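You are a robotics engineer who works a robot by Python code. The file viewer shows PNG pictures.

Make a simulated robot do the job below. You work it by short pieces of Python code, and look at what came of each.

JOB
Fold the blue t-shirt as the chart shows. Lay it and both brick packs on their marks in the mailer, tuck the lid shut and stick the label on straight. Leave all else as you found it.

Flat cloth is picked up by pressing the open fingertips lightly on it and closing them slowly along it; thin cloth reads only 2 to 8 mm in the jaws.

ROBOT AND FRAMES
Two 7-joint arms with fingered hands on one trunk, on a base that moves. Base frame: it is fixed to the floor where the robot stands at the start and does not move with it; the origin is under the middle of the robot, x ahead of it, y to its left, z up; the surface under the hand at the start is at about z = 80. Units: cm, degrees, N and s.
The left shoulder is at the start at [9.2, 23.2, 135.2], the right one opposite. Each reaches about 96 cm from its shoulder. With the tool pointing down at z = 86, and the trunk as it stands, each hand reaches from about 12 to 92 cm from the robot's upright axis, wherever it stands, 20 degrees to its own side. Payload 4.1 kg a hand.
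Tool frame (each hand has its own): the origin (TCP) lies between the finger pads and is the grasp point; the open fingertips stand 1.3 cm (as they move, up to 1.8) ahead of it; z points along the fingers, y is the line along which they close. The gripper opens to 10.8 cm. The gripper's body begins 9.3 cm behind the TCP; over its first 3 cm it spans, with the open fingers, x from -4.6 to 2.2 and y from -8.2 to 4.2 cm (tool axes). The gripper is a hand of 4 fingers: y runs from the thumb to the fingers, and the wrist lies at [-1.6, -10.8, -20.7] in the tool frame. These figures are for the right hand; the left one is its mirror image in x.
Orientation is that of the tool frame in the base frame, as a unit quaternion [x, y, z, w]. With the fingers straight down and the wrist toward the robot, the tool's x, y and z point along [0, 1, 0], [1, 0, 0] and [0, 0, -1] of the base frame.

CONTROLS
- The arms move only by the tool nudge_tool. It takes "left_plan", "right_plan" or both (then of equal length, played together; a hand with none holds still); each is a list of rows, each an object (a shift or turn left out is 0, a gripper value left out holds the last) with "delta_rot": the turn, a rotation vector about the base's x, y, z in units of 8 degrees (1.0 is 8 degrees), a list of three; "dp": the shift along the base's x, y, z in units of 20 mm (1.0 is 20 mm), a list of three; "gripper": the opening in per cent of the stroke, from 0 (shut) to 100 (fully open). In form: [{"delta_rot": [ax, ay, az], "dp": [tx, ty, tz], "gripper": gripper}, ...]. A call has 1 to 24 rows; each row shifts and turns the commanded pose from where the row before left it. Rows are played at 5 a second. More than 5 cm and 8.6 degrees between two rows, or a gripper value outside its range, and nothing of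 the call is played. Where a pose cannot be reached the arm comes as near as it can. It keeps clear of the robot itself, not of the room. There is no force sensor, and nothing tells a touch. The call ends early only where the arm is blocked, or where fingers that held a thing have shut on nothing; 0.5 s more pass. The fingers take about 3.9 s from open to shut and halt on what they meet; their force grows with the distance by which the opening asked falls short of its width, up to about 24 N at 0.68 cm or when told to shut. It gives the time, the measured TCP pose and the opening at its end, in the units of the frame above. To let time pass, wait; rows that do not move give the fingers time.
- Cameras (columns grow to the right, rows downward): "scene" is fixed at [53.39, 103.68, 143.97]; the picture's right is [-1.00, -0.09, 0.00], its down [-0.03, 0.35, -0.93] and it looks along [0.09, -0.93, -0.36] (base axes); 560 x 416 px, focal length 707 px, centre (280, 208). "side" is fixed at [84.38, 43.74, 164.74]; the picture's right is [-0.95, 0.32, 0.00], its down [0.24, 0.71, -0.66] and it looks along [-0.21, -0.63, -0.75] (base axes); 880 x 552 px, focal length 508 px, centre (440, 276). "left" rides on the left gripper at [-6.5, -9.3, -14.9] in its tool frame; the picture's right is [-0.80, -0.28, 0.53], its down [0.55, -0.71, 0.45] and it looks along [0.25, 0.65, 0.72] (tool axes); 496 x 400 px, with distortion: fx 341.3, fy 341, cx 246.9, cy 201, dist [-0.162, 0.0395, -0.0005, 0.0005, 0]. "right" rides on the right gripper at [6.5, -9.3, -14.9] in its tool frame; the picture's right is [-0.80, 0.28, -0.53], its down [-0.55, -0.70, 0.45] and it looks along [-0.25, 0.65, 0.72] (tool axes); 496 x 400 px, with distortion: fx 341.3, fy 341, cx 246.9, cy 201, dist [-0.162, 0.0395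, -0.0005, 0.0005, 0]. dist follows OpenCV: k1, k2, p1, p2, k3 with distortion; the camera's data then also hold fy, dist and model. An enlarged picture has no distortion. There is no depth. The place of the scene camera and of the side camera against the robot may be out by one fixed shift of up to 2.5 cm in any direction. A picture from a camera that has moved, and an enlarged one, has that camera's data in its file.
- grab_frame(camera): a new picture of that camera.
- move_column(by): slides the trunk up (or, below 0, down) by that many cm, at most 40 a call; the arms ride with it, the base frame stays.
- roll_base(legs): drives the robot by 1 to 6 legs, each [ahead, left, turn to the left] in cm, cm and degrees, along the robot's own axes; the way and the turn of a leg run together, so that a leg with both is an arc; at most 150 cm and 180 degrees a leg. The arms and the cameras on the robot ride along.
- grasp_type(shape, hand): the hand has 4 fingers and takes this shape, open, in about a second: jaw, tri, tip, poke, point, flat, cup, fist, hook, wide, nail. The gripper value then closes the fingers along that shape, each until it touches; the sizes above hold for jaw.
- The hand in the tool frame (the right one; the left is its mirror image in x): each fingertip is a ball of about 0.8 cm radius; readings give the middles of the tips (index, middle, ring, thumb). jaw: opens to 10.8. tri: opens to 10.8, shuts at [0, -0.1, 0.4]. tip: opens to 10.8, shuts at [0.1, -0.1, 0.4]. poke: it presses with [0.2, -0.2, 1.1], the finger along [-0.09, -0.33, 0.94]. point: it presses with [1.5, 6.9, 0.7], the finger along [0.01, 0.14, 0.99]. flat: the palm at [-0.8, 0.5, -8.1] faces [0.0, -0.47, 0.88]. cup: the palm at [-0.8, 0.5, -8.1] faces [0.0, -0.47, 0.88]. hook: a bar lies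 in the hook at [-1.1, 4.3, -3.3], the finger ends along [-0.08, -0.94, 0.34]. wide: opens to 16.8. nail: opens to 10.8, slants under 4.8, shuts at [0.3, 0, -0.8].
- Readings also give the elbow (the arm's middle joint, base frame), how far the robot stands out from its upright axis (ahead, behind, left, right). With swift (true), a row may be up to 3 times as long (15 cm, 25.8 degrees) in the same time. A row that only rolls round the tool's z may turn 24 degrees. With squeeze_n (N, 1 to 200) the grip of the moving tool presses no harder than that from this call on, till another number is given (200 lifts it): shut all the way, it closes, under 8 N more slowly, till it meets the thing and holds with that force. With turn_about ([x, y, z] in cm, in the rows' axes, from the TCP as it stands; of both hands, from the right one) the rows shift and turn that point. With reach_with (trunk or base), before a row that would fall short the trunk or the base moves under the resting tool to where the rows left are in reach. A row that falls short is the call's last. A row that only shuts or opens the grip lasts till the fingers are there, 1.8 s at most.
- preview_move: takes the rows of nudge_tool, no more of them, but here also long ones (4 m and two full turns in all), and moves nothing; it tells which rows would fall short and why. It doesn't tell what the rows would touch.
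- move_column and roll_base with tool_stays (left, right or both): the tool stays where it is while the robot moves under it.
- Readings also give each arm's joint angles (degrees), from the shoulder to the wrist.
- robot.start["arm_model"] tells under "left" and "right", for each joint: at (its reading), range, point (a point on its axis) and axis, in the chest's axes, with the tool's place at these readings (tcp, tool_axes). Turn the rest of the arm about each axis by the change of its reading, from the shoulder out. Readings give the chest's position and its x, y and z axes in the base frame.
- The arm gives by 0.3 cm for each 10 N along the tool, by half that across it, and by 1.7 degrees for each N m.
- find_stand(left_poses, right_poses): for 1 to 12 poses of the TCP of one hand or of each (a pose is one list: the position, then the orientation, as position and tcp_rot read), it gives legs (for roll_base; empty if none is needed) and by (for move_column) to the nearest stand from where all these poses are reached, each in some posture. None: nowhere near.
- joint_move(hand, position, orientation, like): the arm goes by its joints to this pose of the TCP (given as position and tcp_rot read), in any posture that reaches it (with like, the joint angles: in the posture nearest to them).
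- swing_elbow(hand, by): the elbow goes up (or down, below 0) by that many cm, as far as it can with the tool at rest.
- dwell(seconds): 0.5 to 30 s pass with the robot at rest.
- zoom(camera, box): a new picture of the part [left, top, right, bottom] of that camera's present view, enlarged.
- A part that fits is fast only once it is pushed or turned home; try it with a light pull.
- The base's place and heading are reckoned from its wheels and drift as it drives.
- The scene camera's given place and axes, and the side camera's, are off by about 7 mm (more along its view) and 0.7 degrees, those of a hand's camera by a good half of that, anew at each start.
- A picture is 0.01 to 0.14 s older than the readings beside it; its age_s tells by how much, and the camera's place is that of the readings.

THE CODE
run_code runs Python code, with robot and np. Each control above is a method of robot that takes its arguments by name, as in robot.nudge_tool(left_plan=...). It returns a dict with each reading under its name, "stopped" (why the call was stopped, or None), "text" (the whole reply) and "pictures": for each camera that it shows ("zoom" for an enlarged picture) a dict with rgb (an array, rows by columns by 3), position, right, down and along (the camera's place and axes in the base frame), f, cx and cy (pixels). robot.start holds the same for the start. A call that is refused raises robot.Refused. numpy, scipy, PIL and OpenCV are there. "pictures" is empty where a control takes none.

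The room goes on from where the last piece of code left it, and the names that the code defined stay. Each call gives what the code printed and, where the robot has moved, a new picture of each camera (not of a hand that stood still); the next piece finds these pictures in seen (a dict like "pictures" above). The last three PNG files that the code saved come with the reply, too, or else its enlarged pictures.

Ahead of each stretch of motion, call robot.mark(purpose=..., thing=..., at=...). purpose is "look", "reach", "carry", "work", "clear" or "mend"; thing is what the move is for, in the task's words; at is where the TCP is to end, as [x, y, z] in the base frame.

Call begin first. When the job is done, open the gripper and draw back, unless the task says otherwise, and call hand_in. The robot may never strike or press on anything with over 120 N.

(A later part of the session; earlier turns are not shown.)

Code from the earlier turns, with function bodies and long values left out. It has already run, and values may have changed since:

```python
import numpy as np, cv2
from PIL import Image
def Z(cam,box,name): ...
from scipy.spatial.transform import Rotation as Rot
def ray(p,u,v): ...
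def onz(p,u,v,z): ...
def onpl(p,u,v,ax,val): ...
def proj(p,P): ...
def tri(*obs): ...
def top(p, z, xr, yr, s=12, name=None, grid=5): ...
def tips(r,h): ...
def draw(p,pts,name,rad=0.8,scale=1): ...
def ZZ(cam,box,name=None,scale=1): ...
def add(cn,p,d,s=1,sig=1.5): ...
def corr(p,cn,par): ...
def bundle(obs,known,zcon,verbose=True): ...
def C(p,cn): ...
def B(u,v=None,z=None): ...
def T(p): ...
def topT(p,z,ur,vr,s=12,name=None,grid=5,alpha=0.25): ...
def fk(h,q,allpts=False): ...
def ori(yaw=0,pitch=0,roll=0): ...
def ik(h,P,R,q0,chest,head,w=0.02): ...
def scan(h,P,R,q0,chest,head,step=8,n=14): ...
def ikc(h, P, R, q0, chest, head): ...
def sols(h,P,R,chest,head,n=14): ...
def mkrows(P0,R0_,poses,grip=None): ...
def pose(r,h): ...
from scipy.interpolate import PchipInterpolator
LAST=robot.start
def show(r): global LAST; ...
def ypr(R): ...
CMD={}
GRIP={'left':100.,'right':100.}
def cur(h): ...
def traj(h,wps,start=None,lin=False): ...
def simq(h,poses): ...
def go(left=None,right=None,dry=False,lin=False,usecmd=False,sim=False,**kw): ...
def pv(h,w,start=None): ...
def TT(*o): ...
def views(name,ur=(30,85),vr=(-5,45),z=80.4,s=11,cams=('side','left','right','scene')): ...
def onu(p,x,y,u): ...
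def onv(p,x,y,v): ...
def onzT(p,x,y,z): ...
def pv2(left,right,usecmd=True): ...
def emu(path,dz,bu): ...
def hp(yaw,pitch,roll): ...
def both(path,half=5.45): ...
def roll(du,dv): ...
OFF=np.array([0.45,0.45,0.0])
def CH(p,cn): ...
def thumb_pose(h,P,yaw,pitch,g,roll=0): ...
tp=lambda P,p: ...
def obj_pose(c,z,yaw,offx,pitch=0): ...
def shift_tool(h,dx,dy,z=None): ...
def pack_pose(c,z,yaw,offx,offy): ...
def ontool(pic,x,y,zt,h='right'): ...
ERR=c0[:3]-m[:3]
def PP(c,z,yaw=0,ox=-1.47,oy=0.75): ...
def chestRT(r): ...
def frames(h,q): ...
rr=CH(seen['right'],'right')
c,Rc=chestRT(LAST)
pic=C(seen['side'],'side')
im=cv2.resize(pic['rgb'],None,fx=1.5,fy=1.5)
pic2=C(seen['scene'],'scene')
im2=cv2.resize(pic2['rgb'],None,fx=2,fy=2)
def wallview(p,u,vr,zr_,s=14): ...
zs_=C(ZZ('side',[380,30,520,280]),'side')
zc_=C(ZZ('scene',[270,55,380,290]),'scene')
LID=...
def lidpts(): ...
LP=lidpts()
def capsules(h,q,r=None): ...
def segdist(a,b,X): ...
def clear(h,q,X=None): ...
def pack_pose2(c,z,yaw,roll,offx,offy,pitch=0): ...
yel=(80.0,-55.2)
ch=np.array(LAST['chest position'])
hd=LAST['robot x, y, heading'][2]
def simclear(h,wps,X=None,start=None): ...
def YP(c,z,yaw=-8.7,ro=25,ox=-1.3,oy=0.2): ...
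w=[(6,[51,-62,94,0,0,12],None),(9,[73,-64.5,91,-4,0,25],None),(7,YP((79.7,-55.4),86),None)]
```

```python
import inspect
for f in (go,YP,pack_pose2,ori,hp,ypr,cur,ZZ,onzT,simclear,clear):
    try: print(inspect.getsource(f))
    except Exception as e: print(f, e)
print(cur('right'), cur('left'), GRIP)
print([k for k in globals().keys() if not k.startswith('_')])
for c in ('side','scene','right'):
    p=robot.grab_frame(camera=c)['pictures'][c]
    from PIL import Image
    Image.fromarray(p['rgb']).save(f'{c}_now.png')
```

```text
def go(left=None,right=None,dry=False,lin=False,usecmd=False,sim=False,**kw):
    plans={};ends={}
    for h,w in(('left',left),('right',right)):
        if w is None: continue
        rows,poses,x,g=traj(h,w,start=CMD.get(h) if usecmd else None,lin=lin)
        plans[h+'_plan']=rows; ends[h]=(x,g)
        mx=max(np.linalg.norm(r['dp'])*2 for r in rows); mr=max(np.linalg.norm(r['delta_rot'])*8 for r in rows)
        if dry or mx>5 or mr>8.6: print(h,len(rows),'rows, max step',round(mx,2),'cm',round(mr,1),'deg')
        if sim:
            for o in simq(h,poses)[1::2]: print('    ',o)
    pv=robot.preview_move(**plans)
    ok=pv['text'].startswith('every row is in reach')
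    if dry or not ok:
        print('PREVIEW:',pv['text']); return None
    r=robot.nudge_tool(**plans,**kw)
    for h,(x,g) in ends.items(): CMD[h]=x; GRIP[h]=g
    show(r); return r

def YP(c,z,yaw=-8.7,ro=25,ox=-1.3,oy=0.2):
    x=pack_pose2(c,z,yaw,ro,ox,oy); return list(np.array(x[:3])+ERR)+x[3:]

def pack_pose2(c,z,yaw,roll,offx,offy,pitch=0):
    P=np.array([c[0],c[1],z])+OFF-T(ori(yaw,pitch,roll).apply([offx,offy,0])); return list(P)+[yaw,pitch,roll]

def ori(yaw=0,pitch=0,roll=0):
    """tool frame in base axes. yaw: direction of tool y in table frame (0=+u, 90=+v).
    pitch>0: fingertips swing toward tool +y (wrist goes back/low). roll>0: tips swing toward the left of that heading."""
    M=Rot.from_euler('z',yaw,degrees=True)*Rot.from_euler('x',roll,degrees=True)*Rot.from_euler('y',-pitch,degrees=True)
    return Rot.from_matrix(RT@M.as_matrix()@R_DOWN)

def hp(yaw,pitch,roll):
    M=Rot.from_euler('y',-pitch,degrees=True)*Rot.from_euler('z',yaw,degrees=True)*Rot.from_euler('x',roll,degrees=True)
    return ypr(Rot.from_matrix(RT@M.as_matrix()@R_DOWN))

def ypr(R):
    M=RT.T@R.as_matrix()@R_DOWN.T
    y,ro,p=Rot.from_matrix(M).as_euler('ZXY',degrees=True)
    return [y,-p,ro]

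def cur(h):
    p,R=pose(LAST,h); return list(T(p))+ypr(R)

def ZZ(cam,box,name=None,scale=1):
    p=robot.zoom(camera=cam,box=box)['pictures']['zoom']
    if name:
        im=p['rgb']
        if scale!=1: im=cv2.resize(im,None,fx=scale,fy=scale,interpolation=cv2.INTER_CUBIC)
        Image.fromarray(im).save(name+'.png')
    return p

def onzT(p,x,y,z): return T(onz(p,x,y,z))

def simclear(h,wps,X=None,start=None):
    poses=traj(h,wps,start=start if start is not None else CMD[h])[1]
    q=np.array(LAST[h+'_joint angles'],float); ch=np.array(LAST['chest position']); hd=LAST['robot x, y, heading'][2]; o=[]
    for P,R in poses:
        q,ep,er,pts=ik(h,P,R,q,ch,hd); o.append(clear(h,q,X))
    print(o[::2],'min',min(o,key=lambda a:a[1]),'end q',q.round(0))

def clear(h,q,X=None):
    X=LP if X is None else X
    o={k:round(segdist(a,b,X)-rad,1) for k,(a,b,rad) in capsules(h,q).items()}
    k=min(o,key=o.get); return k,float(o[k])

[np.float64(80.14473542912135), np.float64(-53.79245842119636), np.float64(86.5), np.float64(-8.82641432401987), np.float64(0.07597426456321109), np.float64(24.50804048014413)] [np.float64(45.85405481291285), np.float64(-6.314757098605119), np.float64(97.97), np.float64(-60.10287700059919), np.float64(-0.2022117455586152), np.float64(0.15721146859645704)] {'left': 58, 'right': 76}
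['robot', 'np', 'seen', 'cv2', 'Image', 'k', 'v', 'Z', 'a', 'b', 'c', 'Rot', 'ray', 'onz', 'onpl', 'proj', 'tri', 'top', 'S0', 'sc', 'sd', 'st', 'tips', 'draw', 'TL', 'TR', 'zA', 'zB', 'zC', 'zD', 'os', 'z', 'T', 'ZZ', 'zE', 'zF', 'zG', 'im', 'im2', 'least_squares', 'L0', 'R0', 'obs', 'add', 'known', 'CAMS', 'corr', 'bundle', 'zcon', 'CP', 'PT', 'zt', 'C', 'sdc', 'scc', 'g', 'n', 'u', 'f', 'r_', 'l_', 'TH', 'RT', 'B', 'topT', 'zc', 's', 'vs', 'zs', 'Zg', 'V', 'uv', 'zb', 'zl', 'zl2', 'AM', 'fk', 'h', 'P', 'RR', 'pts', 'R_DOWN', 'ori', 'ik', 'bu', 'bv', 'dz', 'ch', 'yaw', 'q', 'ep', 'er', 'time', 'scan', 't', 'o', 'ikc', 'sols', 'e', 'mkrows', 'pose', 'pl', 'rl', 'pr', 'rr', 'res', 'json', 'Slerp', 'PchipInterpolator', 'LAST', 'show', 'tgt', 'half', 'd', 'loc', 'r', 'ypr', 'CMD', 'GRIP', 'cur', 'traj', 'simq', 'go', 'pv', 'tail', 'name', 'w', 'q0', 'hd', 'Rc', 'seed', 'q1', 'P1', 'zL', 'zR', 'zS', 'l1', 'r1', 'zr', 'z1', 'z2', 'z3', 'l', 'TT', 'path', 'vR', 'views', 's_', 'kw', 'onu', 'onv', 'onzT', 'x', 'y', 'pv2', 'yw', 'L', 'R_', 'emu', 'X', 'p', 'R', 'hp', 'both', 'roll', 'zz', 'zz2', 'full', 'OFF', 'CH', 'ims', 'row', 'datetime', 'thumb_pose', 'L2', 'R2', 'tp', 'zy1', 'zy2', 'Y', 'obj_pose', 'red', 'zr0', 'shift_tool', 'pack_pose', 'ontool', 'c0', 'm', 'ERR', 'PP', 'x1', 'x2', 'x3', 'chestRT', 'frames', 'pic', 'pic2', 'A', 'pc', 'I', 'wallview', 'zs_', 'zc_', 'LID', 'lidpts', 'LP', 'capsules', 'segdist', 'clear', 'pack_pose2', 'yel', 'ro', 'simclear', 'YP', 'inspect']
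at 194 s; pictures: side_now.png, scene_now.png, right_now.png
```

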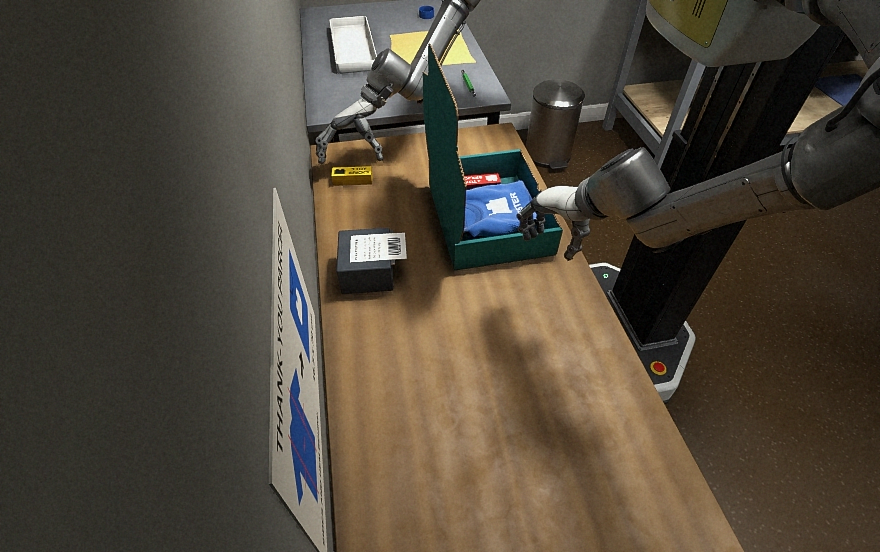

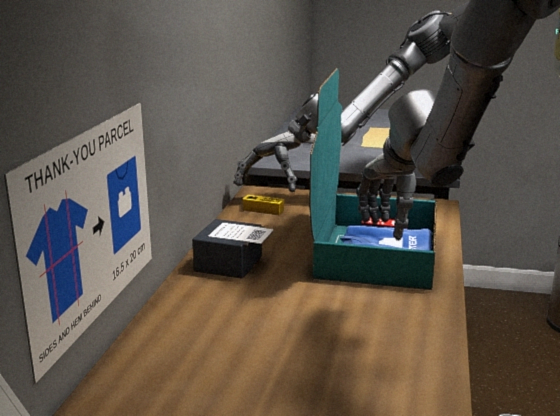

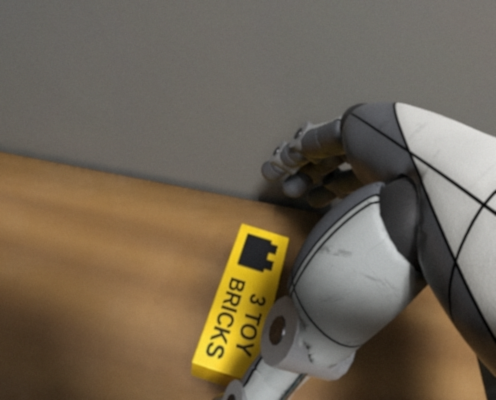

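```python
zr=ZZ('right',[160,190,320,400],'zr',2)
print(zr['rgb'].shape)
print(yel, YP(yel,81.9))
print(LAST['text'] if 'text' in LAST else LAST)
print(tips(LAST,'right'))
```

```text
(394, 496, 3)
(80.0, -55.2) [np.float64(80.57128511457681), np.float64(-53.263848585252894), np.float64(82.6094037402629), -8.7, 0, 25]
clock: 194.3
left_position: [44.68, -12.09, 97.97]
left_tcp_rot: [0.981, 0.196, 0.001, -0.002]
left_finger_gap: 6.21
left_shape: jaw
left_fingertips: [[-0.93, 3.88, 0.41], [0.93, 3.88, 0.46], [2.79, 3.91, 0.02], [0.38, -3.91, 0.26]]
left_joint angles: [69.9, 81.2, -125.1, 122.9, -25.2, -6.7, 86.8]
left_elbow: [32.9, 20.9, 142.3]
right_position: [72.66, -63.54, 86.5]
right_tcp_rot: [0.781, 0.587, 0.17, -0.127]
right_finger_gap: 12.69
right_shape: wide
right_fingertips: [[0.89, 7.07, -0.29], [-1.06, 7.12, -0.12], [-2.86, 7.24, -0.61], [-0.76, -7.02, -0.44]]
right_joint angles: [49.1, 42.7, -85.6, 68.3, 19.2, -18.7, 106.0]
right_elbow: [31.4, -80.9, 121.4]
right joints allow a turn about the tool's z of: [90.0, -50.0]
trunk travel left (down, up): [-89.6, 4.4]
robot x, y, heading: [0.67, -33.26, -6.1]
stands out: [84.0, 29.0, 66.0, 51.0]
chest position: [0.94, -33.61, 138.93]
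chest axes: [[0.9939, -0.11, -0.0037], [0.11, 0.9939, -0.0003], [0.0038, -0.0001, 1.0]]
[[ 79.64186669 -64.84498911  87.14159247]
 [ 79.21686716 -66.49571535  86.17806859]
 [ 78.8201267  -68.29757219  85.8773878 ]
 [ 65.67397324 -62.42592683  86.57662323]]
at 194 s; pictures: zr.png
```

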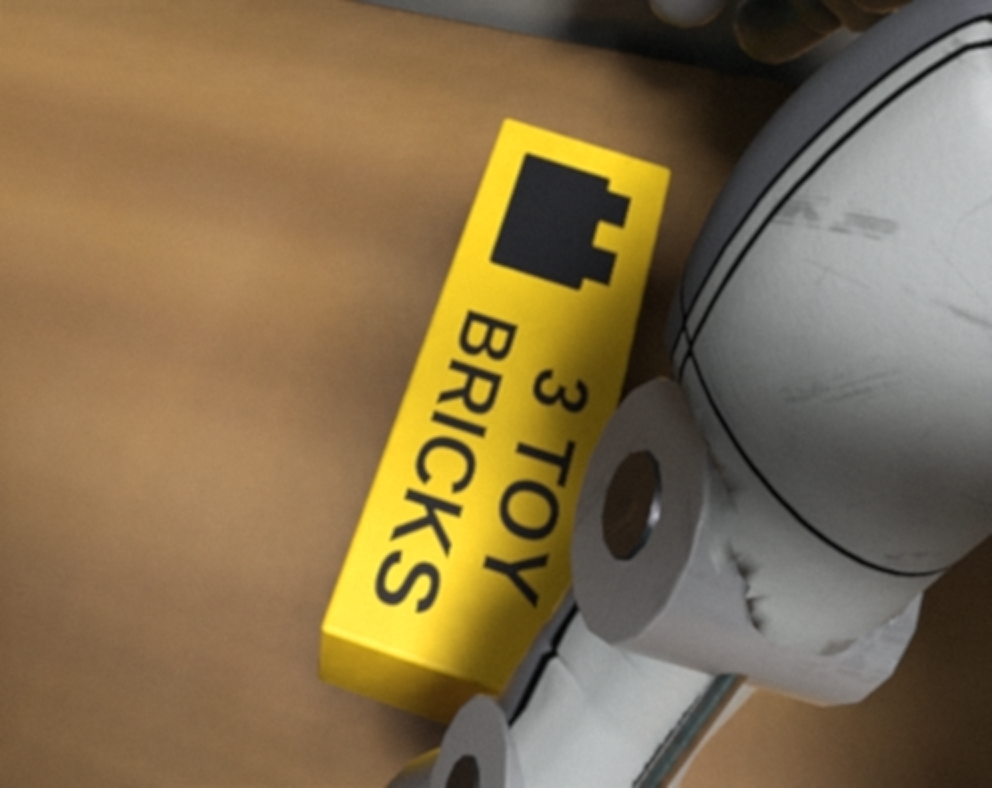

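```python
zc=CH(zr,'right')
P=[onzT(zc,x/2,y/2,83.0) for x,y in [(506,120),(669,168),(322,628)]]
print(np.round(P,2))
cen=(P[1]+P[2])/2; print(cen, np.degrees(np.arctan2(*(P[0]-P[2])[[1,0]])), np.linalg.norm(P[0]-P[2]),np.linalg.norm(P[0]-P[1]))
print([ (T(t)-OFF).round(2) for t in tips(LAST,'right')])
x=YP(yel,81.9); 
Rr=ori(*x[3:]); 
for t in LAST['right_fingertips']: print((np.array(x[:3])-ERR-OFF+T(Rr.apply(t))).round(2))
```

```text
[[ 85.22 -53.55  83.  ]
 [ 84.84 -56.99  83.  ]
 [ 75.26 -52.17  83.  ]]
[ 80.05073622 -54.57879522  83.        ] -7.893905107911045 10.058986577279553 3.4530451379895757
[array([ 86.79, -54.65,  87.14]), array([ 86.57, -56.34,  86.18]), array([ 86.41, -58.18,  85.88]), array([ 72.62, -54.03,  86.58])]
[ 87.07 -54.4   83.09]
[ 86.87 -56.08  82.11]
[ 86.71 -57.92  81.79]
[ 72.91 -53.81  82.53]
at 194 s; pictures: none, as the robot has not moved
```

```python
yel=(80.05,-54.7)
x=YP(yel,81.9,yaw=-8.2)
robot.mark(purpose='reach',thing='yellow brick pack',at=B(x[:3]).round(1).tolist())
r=go(right=[(5,x,76),(5,x,52),(2,x,52)],usecmd=True,lin=True,squeeze_n=12)
zs_=ZZ('side',[300,120,420,210],'zs',2); zc_=ZZ('scene',[220,150,320,230],'zc',2)
```

```text
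t=199.7 stopped=None
left: T[45.87, -6.28, 97.95] yaw -60.1 z[-0.001, 0.004, -1.0] gap 6.21 q[70, 81, -125, 123, -25, -7, 87] elbow[30.0, 25.0, 142.0]
      tips [[-0.93, 3.88, 0.41], [0.93, 3.88, 0.46], [2.79, 3.91, 0.02], [0.38, -3.91, 0.26]]
right: T[80.45, -53.04, 82.45] yaw -8.4 z[0.061, 0.41, -0.91] gap 10.12 q[47, 37, -84, 58, 19, -14, 103] elbow[41.0, -73.0, 118.0]
      tips [[0.92, 5.72, 0.54], [-1.04, 5.66, 0.46], [-2.72, 5.68, -0.05], [-0.7, -5.5, 0.33]]
base [0.67, -33.26, -6.1] chest [0.96, -33.57, 138.93] out [83.0, 29.0, 66.0, 48.0]
at 200 s; pictures: scene, right, side, zs.png, zc.png
```

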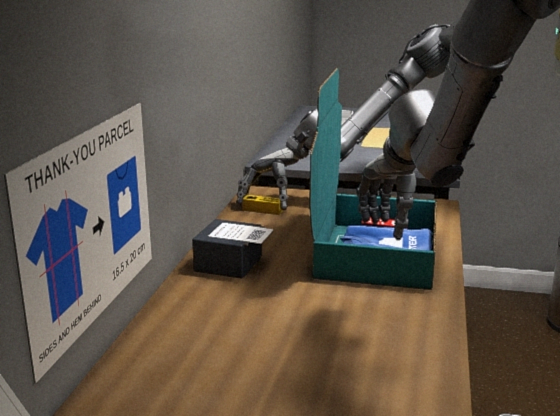

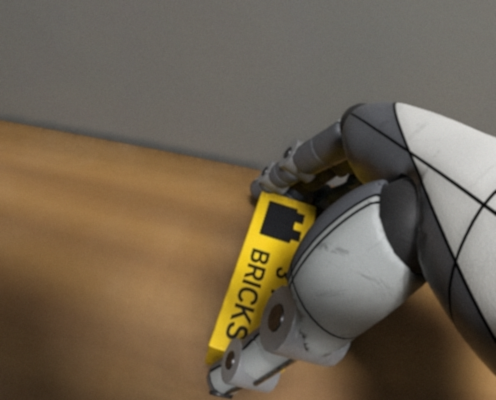

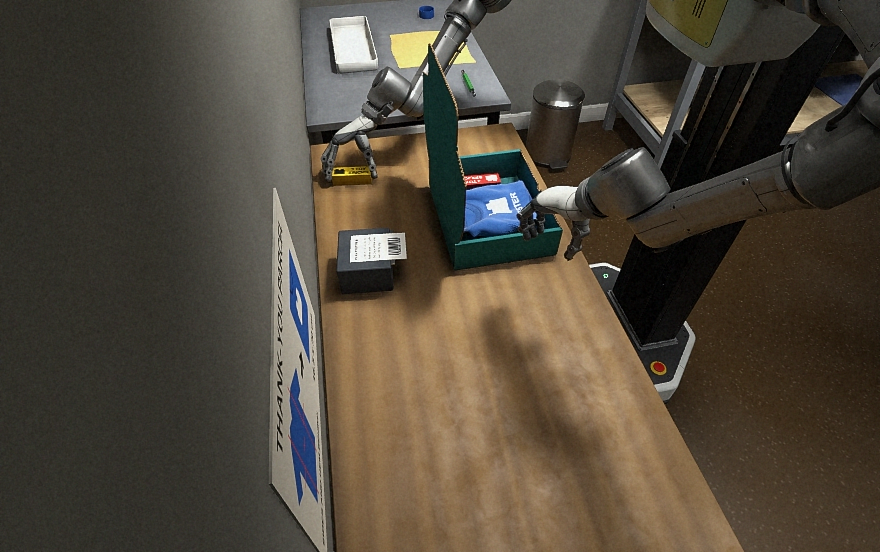

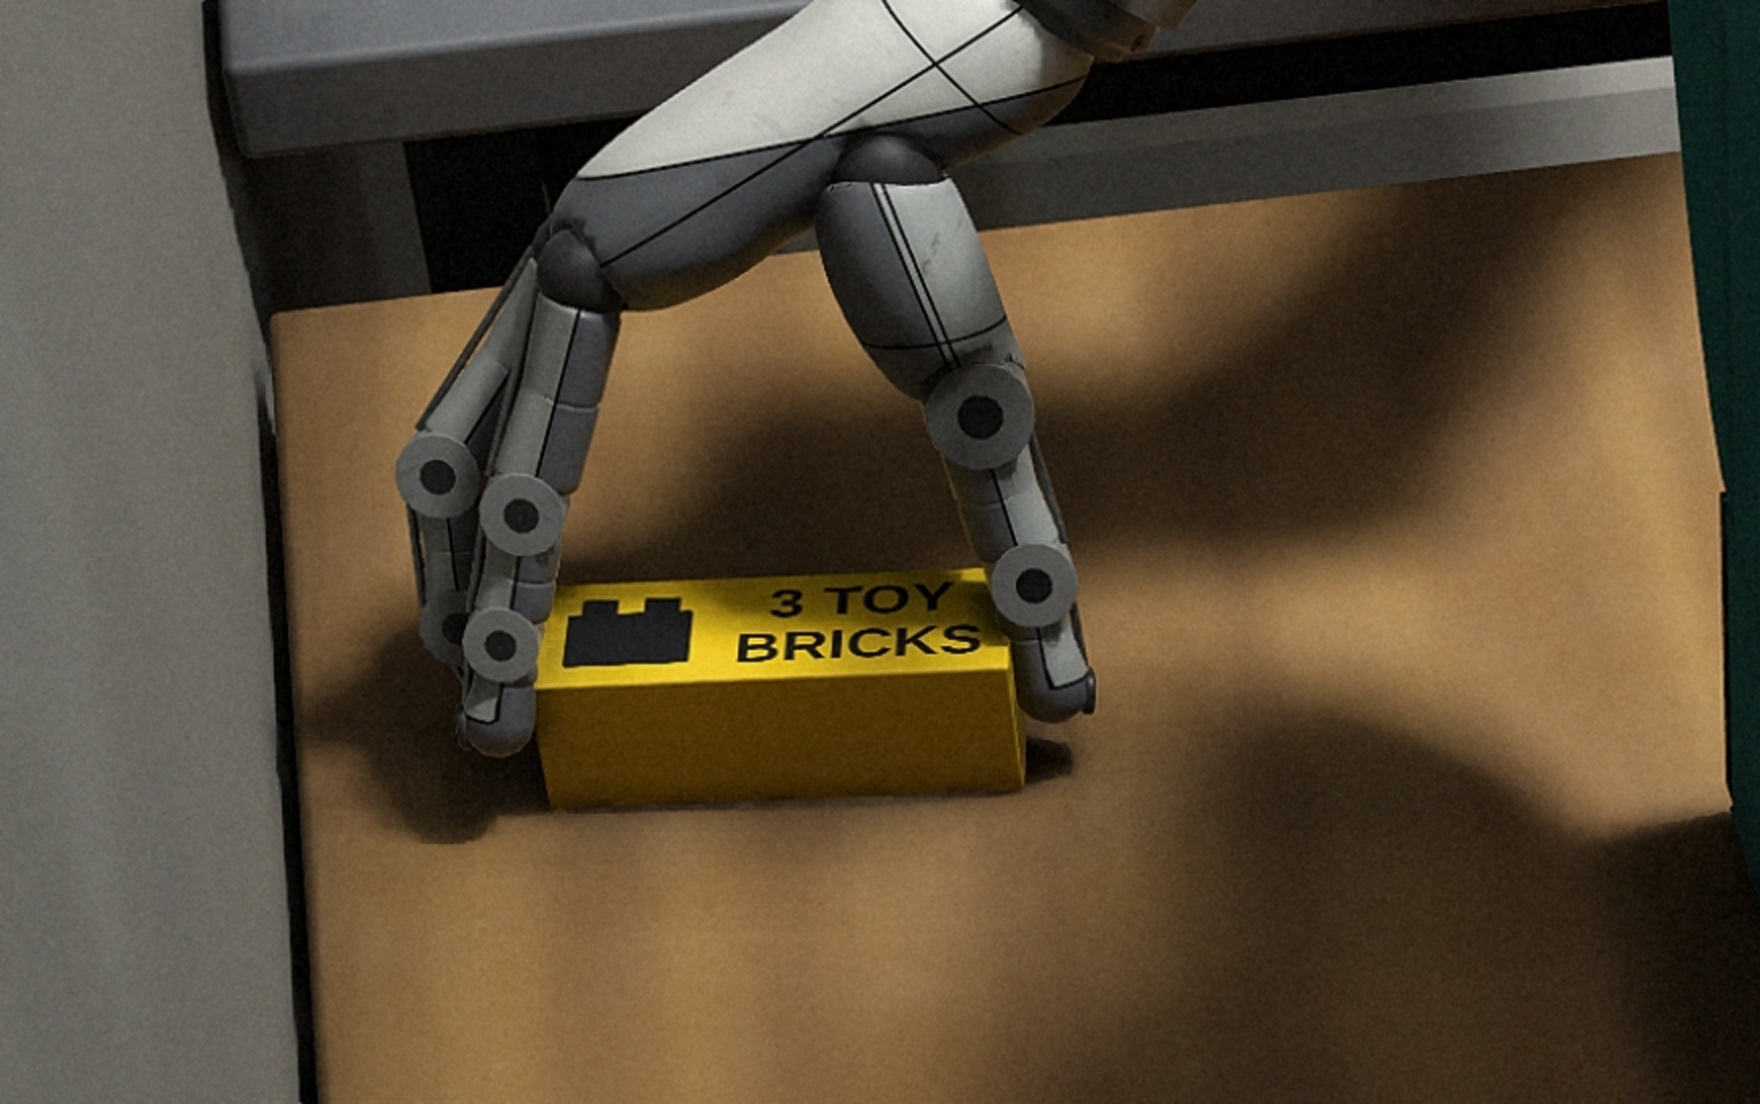

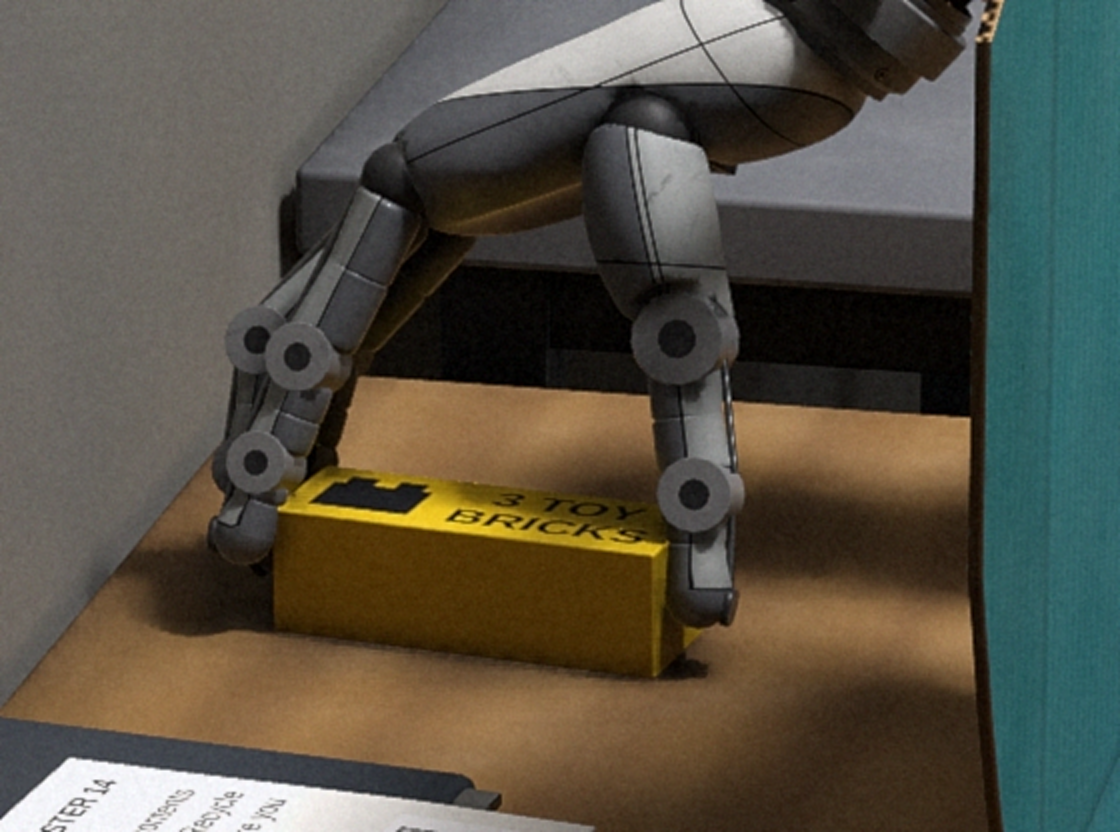

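```python
zr=ZZ('right',[180,170,330,400],'zr',2)
zS=CH(zs_,'side'); 
print([onzT(zS,x/2,y/2,83.0).round(2) for x,y in [(537,690),(1008,670),(555,587),(987,568)]])
print([onzT(zS,x/2,y/2,79.86).round(2) for x,y in [(552,807),(1024,786)]])
print([ (T(t)-OFF).round(2) for t in tips(LAST,'right')])
```

```text
[array([ 85.03, -54.11,  83.  ]), array([ 75.41, -52.79,  83.  ]), array([ 84.43, -57.55,  83.  ]), array([ 75.44, -56.35,  83.  ])]
[array([ 85.21, -54.26,  79.86]), array([ 75.38, -52.93,  79.86])]
[array([ 85.81, -53.28,  82.34]), array([ 85.49, -55.06,  81.6 ]), array([ 85.25, -56.79,  81.37]), array([ 74.49, -53.18,  81.86])]
at 200 s; pictures: zr.png
```

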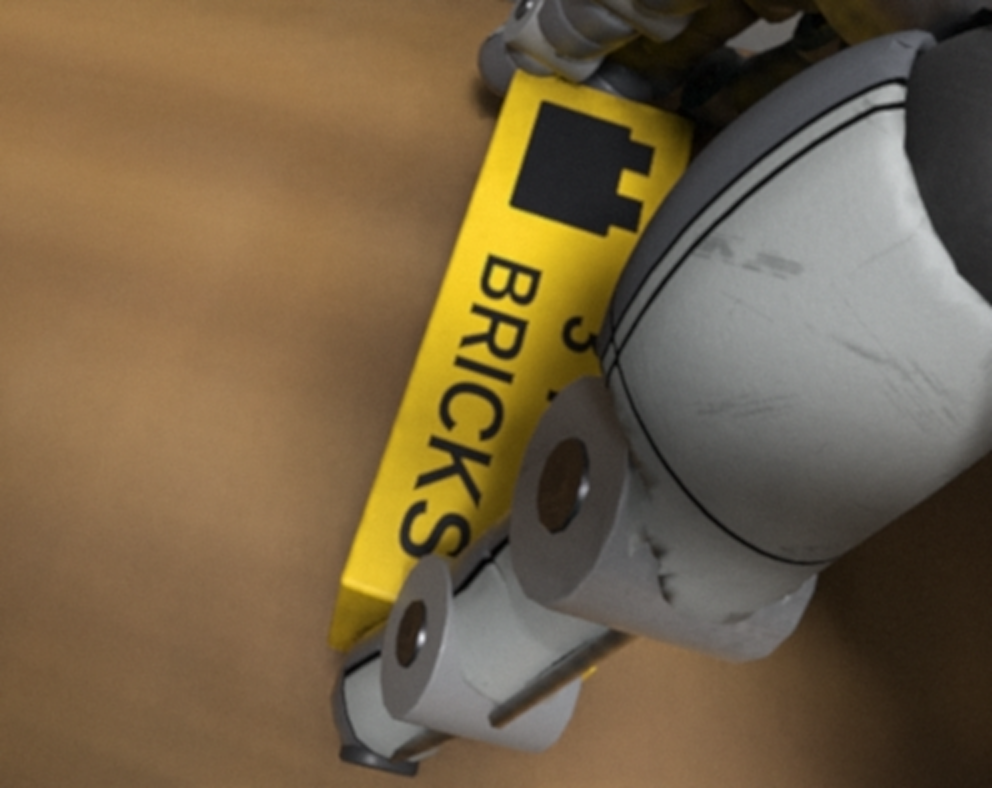

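```python
zc=CH(zr,'right')
P=[onzT(zc,x/2,y/2,83.0) for x,y in [(518,70),(693,122),(342,582)]]
print(np.round(P,2))
cen=(P[1]+P[2])/2; ang=np.degrees(np.arctan2(*(P[0]-P[2])[[1,0]])); print(cen, ang)
cenY=np.array([80.1,-54.65,81.43])
x=np.array(CMD['right']); print(x)
def placeY(c,dz,yawp=0):
    # hand waypoint that puts pack centre at true c (u,v), raised by dz, pack yaw yawp
    d=yawp-(-7.9); Rz=Rot.from_euler('z',d,degrees=True)
    rel=x0Y[:3]-(cenY+OFF)
    return list(np.array([c[0],c[1],cenY[2]+dz])+OFF+Rz.apply(rel))+[x0Y[3]+d,0,25]
x0Y=x.copy()
tgtY=(49.2,-22.6)
print(placeY(tgtY,0.42))
W=[(4,[79.5,-55.5,88.0,-8.2,0,25],None),(5,[72,-64.5,91.5,-8,0,25],None),(7,[52,-62,94,-4,0,22],None),(8,placeY((48.5,-30),11.5),None)]
simclear('right',W)
go(right=W,usecmd=True,dry=True)
```

```text
[[ 85.28 -53.49  83.  ]
 [ 84.9  -56.97  83.  ]
 [ 75.42 -52.2   83.  ]]
[ 80.15850916 -54.58259051  83.        ] -7.479237693186293
[ 80.61085856 -52.7640641   82.60940374  -8.2          0.
  25.        ]
[np.float64(49.5129194183242), np.float64(-20.719327230390768), np.float64(83.02940374026291), np.float64(-0.29999999999999893), 0, 25]
[('fore', 3.3), ('fore', 4.7), ('cam', 5.7), ('cam', 6.6), ('cam', 8.2), ('cam', 9.1), ('fing', 10.3), ('fing', 8.6), ('fing', 7.2), ('fing', 3.4), ('fing', 2.7), ('fing', 3.1)] min ('fing', 2.3) end q [ 32.  31. -83. 120.  -7. -73. 110.]
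right 24 rows, max step 6.21 cm 1.0 deg
PREVIEW: every row is in reach
right fingertips at the last pose, as now bent (base frame): [[50.5, -34.1, 93.9], [50.2, -35.8, 93.1], [49.9, -37.6, 92.8], [39.1, -34.1, 93.4]]
at 200 s; pictures: scene, side
```

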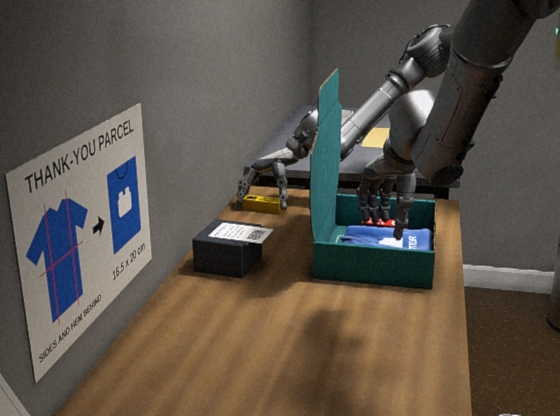

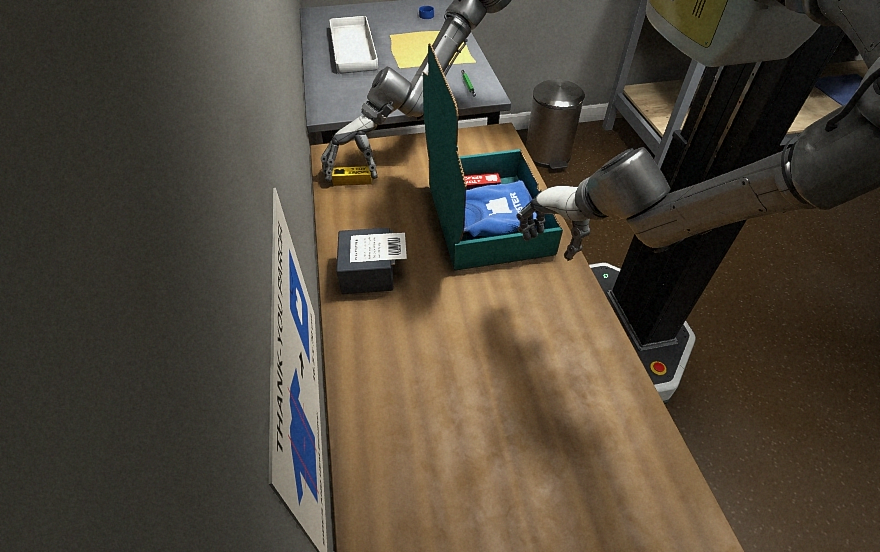

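```python
from scipy.interpolate import CubicSpline
def flow(h,pts,n,acc=3,dec=3,start=None,g=None):
    """smooth path through pts (6-vectors), retimed by arc length; returns list of 1-row waypoints"""
    X=np.array([list(start if start is not None else CMD[h])]+[list(p) for p in pts],float)
    d=np.maximum(np.linalg.norm(np.diff(X[:,:3],axis=0),axis=1),np.linalg.norm(np.diff(X[:,3:],axis=0),axis=1)*0.55)
    s=np.r_[0,np.cumsum(d)]; f=PchipInterpolator(s,X,axis=0)
    ss=np.linspace(0,s[-1],600); Y=f(ss)
    dd=np.maximum(np.linalg.norm(np.diff(Y[:,:3],axis=0),axis=1),np.linalg.norm(np.diff(Y[:,3:],axis=0),axis=1)*0.55)
    L=np.r_[0,np.cumsum(dd)]
    w=np.array([min(1,(i+1)/(acc+1),(n-i)/(dec+1)) for i in range(n)]); w=np.cumsum(w)/w.sum()*L[-1]
    out=f(np.interp(w,L,ss))
    gs=[None]*n if g is None else list(np.interp(np.arange(1,n+1),g[0],g[1]))
    return [(1,list(o),gg) for o,gg in zip(out,gs)]
W=flow('right',[[80.2,-53.8,86.5,-8.2,0,25],[72,-63.5,91,-8,0,25],[52,-61,94,-4,0,24],[47.5,-42,95,-1,0,25],placeY((48.9,-23.0),9.5)],24,acc=3,dec=3)
simclear('right',W)
go(right=W,usecmd=True,dry=True,lin=True)
print(np.round([w[1] for w in W],1))
```

```text
[('fore', 3.1), ('fore', 5.0), ('cam', 5.9), ('cam', 7.3), ('cam', 10.8), ('fing', 7.8), ('fing', 4.6), ('fing', 3.9), ('fing', 4.5), ('fing', 4.4), ('fing', 3.7), ('fing', 2.9)] min ('fing', 2.7) end q [ 33.  20. -84. 110.  -8. -74. 110.]
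right 24 rows, max step 3.8 cm 1.2 deg
PREVIEW: every row is in reach
right fingertips at the last pose, as now bent (base frame): [[51.8, -27.3, 91.9], [51.5, -29.0, 91.1], [51.2, -30.7, 90.8], [40.4, -27.2, 91.4]]
[[ 80.6 -52.9  83.5  -8.2   0.   25. ]
 [ 80.4 -53.3  85.4  -8.2   0.   25. ]
 [ 79.7 -54.9  87.5  -8.2   0.   25. ]
 [ 77.9 -58.   88.9  -8.2   0.   25. ]
 [ 75.8 -61.   89.8  -8.1   0.   25. ]
 [ 73.  -63.3  90.7  -8.    0.   25. ]
 [ 69.3 -63.4  91.6  -7.8   0.   24.9]
 [ 65.6 -63.2  92.2  -7.2   0.   24.8]
 [ 61.8 -62.9  92.7  -6.5   0.   24.5]
 [ 58.1 -62.4  93.2  -5.7   0.   24.3]
 [ 54.4 -61.8  93.7  -4.8   0.   24.1]
 [ 51.1 -60.1  94.2  -3.6   0.   24. ]
 [ 49.7 -56.6  94.5  -2.8   0.   24.3]
 [ 48.8 -52.9  94.7  -2.1   0.   24.5]
 [ 48.1 -49.2  94.9  -1.7   0.   24.8]
 [ 47.7 -45.4  95.   -1.3   0.   24.9]
 [ 47.5 -41.6  95.   -1.    0.   25. ]
 [ 47.5 -37.8  94.9  -0.8   0.   25. ]
 [ 47.6 -34.1  94.5  -0.6   0.   25. ]
 [ 47.8 -30.3  94.   -0.5   0.   25. ]
 [ 48.2 -26.6  93.3  -0.4   0.   25. ]
 [ 48.6 -23.8  92.7  -0.3   0.   25. ]
 [ 49.  -22.   92.3  -0.3   0.   25. ]
 [ 49.2 -21.1  92.1  -0.3   0.   25. ]]
at 200 s; pictures: scene, side
```

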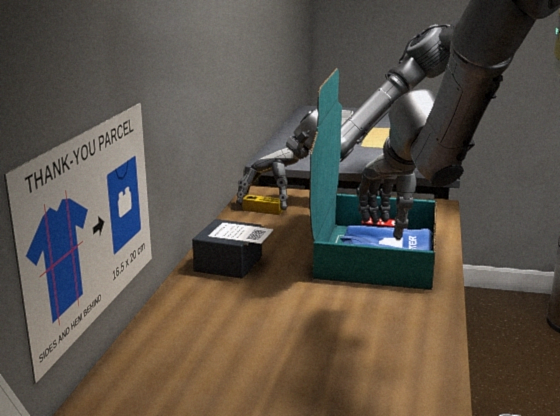

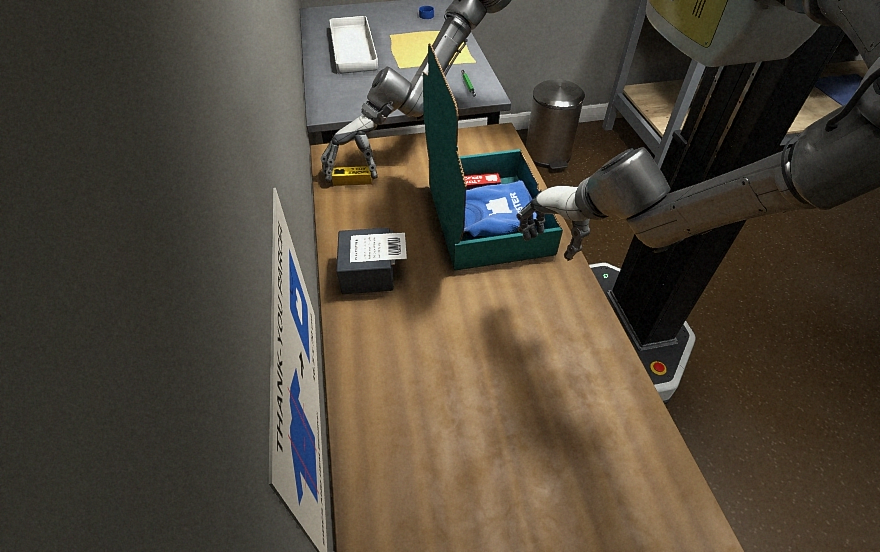

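```python
robot.mark(purpose='carry',thing='yellow brick pack',at=B(placeY(tgtY,0.42)[:3]).round(1).tolist())
r=go(right=W,usecmd=True,lin=True)
zs_=ZZ('side',[430,150,580,290],'zs',1.5); zr=ZZ('right',[100,120,400,400],'zr',2)
```

```text
t=205.8 stopped=None
left: T[45.86, -6.23, 97.94] yaw -60.1 z[-0.001, 0.004, -1.0] gap 6.21 q[70, 81, -125, 123, -25, -7, 87] elbow[30.0, 25.0, 142.0]
      tips [[-0.93, 3.88, 0.41], [0.93, 3.88, 0.46], [2.79, 3.91, 0.02], [0.38, -3.91, 0.26]]
right: T[49.04, -21.46, 91.96] yaw -0.6 z[0.003, 0.421, -0.907] gap 10.12 q[33, 21, -85, 111, -8, -75, 111] elbow[35.0, -65.0, 108.0]
      tips [[0.92, 5.72, 0.54], [-1.04, 5.66, 0.46], [-2.72, 5.68, -0.05], [-0.7, -5.5, 0.33]]
base [0.67, -33.25, -6.1] chest [0.86, -33.43, 138.88] out [53.0, 29.0, 66.0, 38.0]
at 206 s; pictures: scene, right, side, zs.png, zr.png
```

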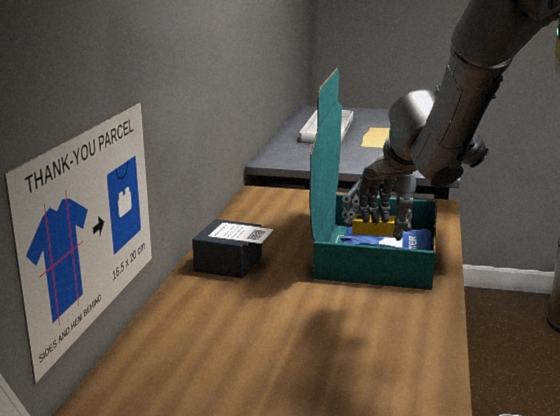

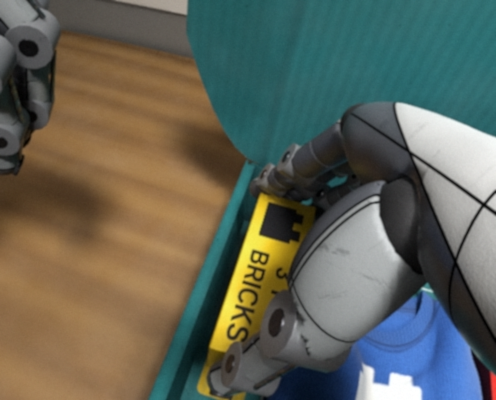

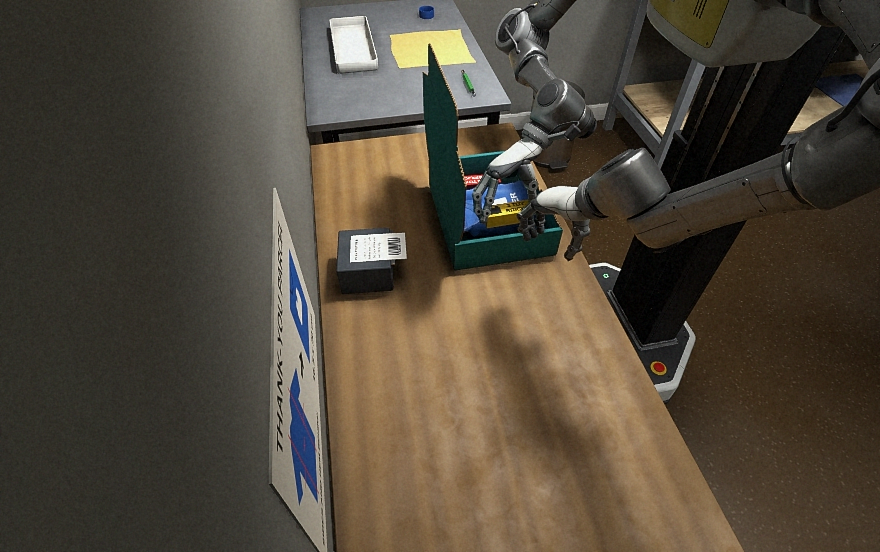

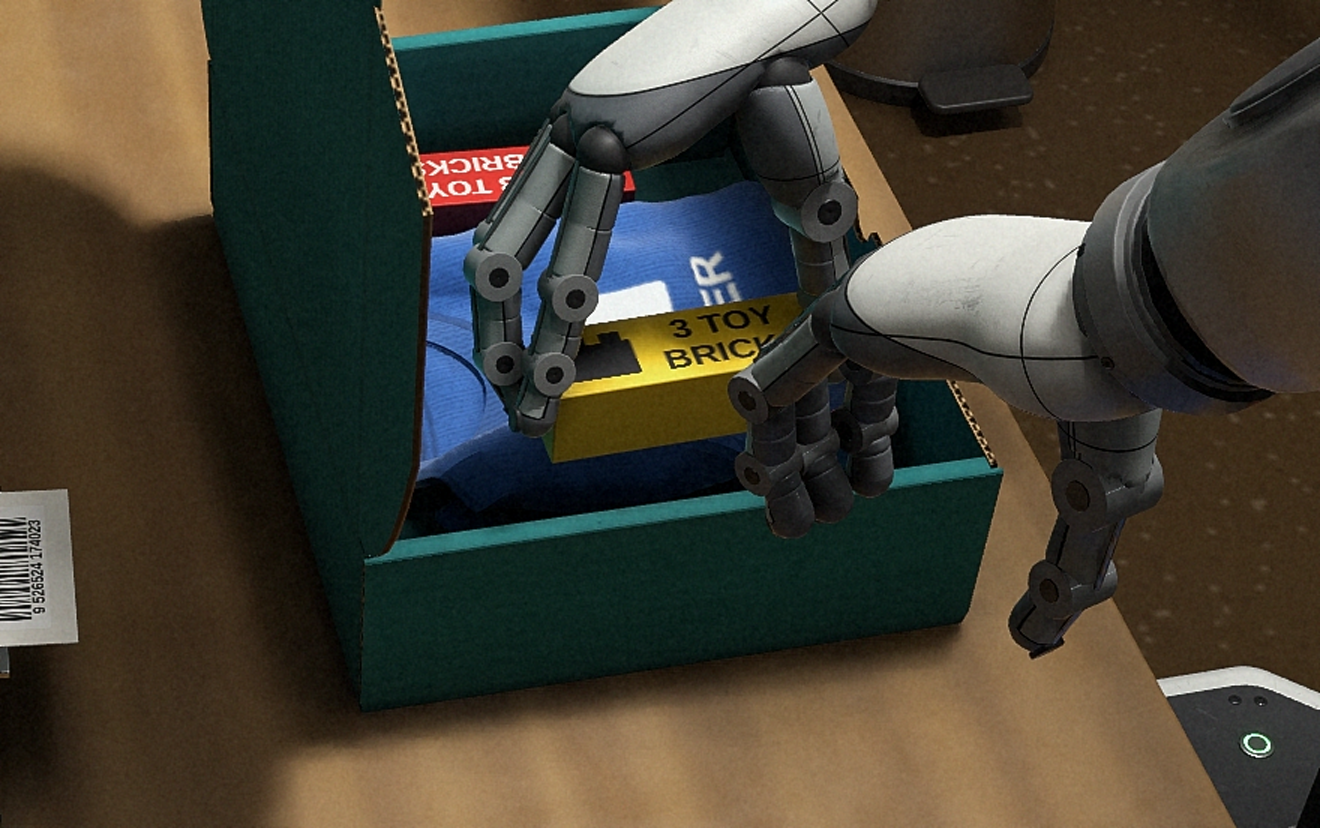

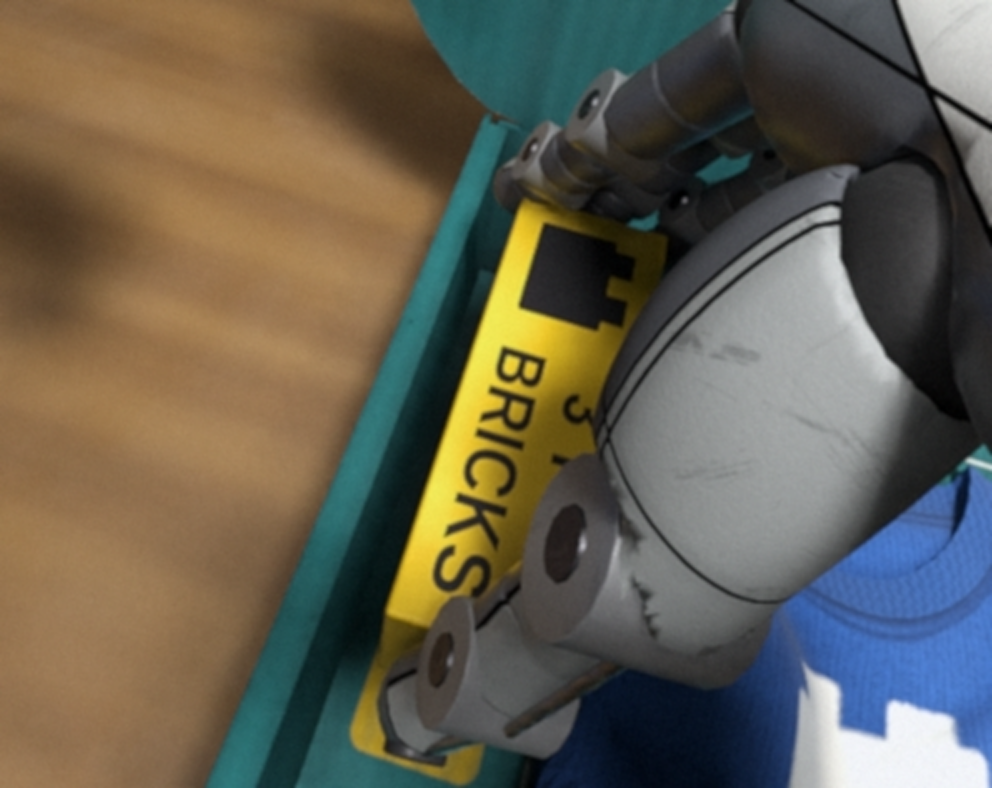

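```python
zc=CH(zr,'right')
print('wall top outer',[onzT(zc,x/2,y/2,87.9).round(2) for x,y in [(487,118),(207,785)]])
print('wall top inner',[onzT(zc,x/2,y/2,87.9).round(2) for x,y in [(505,128),(256,785)]])
print('wall foot',[onzT(zc,x/2,y/2,80.27).round(2) for x,y in [(478,270),(297,785)]])
print('mark',[onzT(zc,x/2,y/2,80.27).round(2) for x,y in [(347,748),(472,790),(378,655),(486,745)]])
print('shirt edge',[onzT(zc,x/2,y/2,80.8).round(2) for x,y in [(530,780),(545,760)]])
zt_=83.0+9.5
print('pack',[onzT(zc,x/2,y/2,zt_).round(2) for x,y in [(522,198),(668,238),(385,610)]])
print([ (T(t)-OFF).round(2) for t in tips(LAST,'right')])
```

```text
wall top outer [array([ 60.93, -18.88,  87.9 ]), array([ 41.22, -18.95,  87.9 ])]
wall top inner [array([ 60.72, -19.56,  87.9 ]), array([ 41.48, -19.81,  87.9 ])]
wall foot [array([ 60.59, -19.77,  80.27]), array([ 42.59, -20.02,  80.27])]
mark [array([ 43.77, -20.95,  80.27]), array([ 43.84, -24.49,  80.27]), array([ 46.2 , -20.93,  80.27]), array([ 44.96, -24.56,  80.27])]
shirt edge [array([ 44.42, -25.87,  80.8 ]), array([ 44.99, -26.15,  80.8 ])]
pack [array([ 53.71, -21.11,  92.5 ]), array([ 53.88, -24.7 ,  92.5 ]), array([ 43.88, -21.24,  92.5 ])]
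[array([ 54.33, -20.92,  91.85]), array([ 54.24, -22.73,  91.1 ]), array([ 54.24, -24.47,  90.85]), array([ 43.09, -22.35,  91.38])]
at 206 s; pictures: none, as the robot has not moved
```

```python
pA=placeY((49.1,-23.1),3.0,0.4); pB=placeY((49.15,-22.9),0.36,0.4)
r=go(right=[(6,pA,None),(4,pB,None),(1,pB,None)],usecmd=True)
zs_=ZZ('side',[430,150,580,290],'zs',1.5); zr=ZZ('right',[100,120,400,400],'zr',2)
```

```text
t=208.5 stopped=None
left: T[45.86, -6.24, 97.94] yaw -60.1 z[-0.001, 0.004, -1.0] gap 6.21 q[70, 81, -125, 123, -25, -7, 87] elbow[30.0, 25.0, 142.0]
      tips [[-0.93, 3.88, 0.41], [0.93, 3.88, 0.46], [2.79, 3.91, 0.02], [0.38, -3.91, 0.26]]
right: T[49.3, -21.33, 82.91] yaw -0.2 z[0.004, 0.421, -0.907] gap 9.99 q[29, 18, -87, 95, -14, -61, 116] elbow[32.0, -64.0, 107.0]
      tips [[0.89, 5.75, 0.48], [-1.04, 5.6, 0.39], [-2.71, 5.57, 0.03], [-0.71, -5.58, 0.28]]
base [0.67, -33.26, -6.1] chest [0.82, -33.44, 138.9] out [53.0, 29.0, 66.0, 38.0]
at 208 s; pictures: scene, right, side, zs.png, zr.png
```

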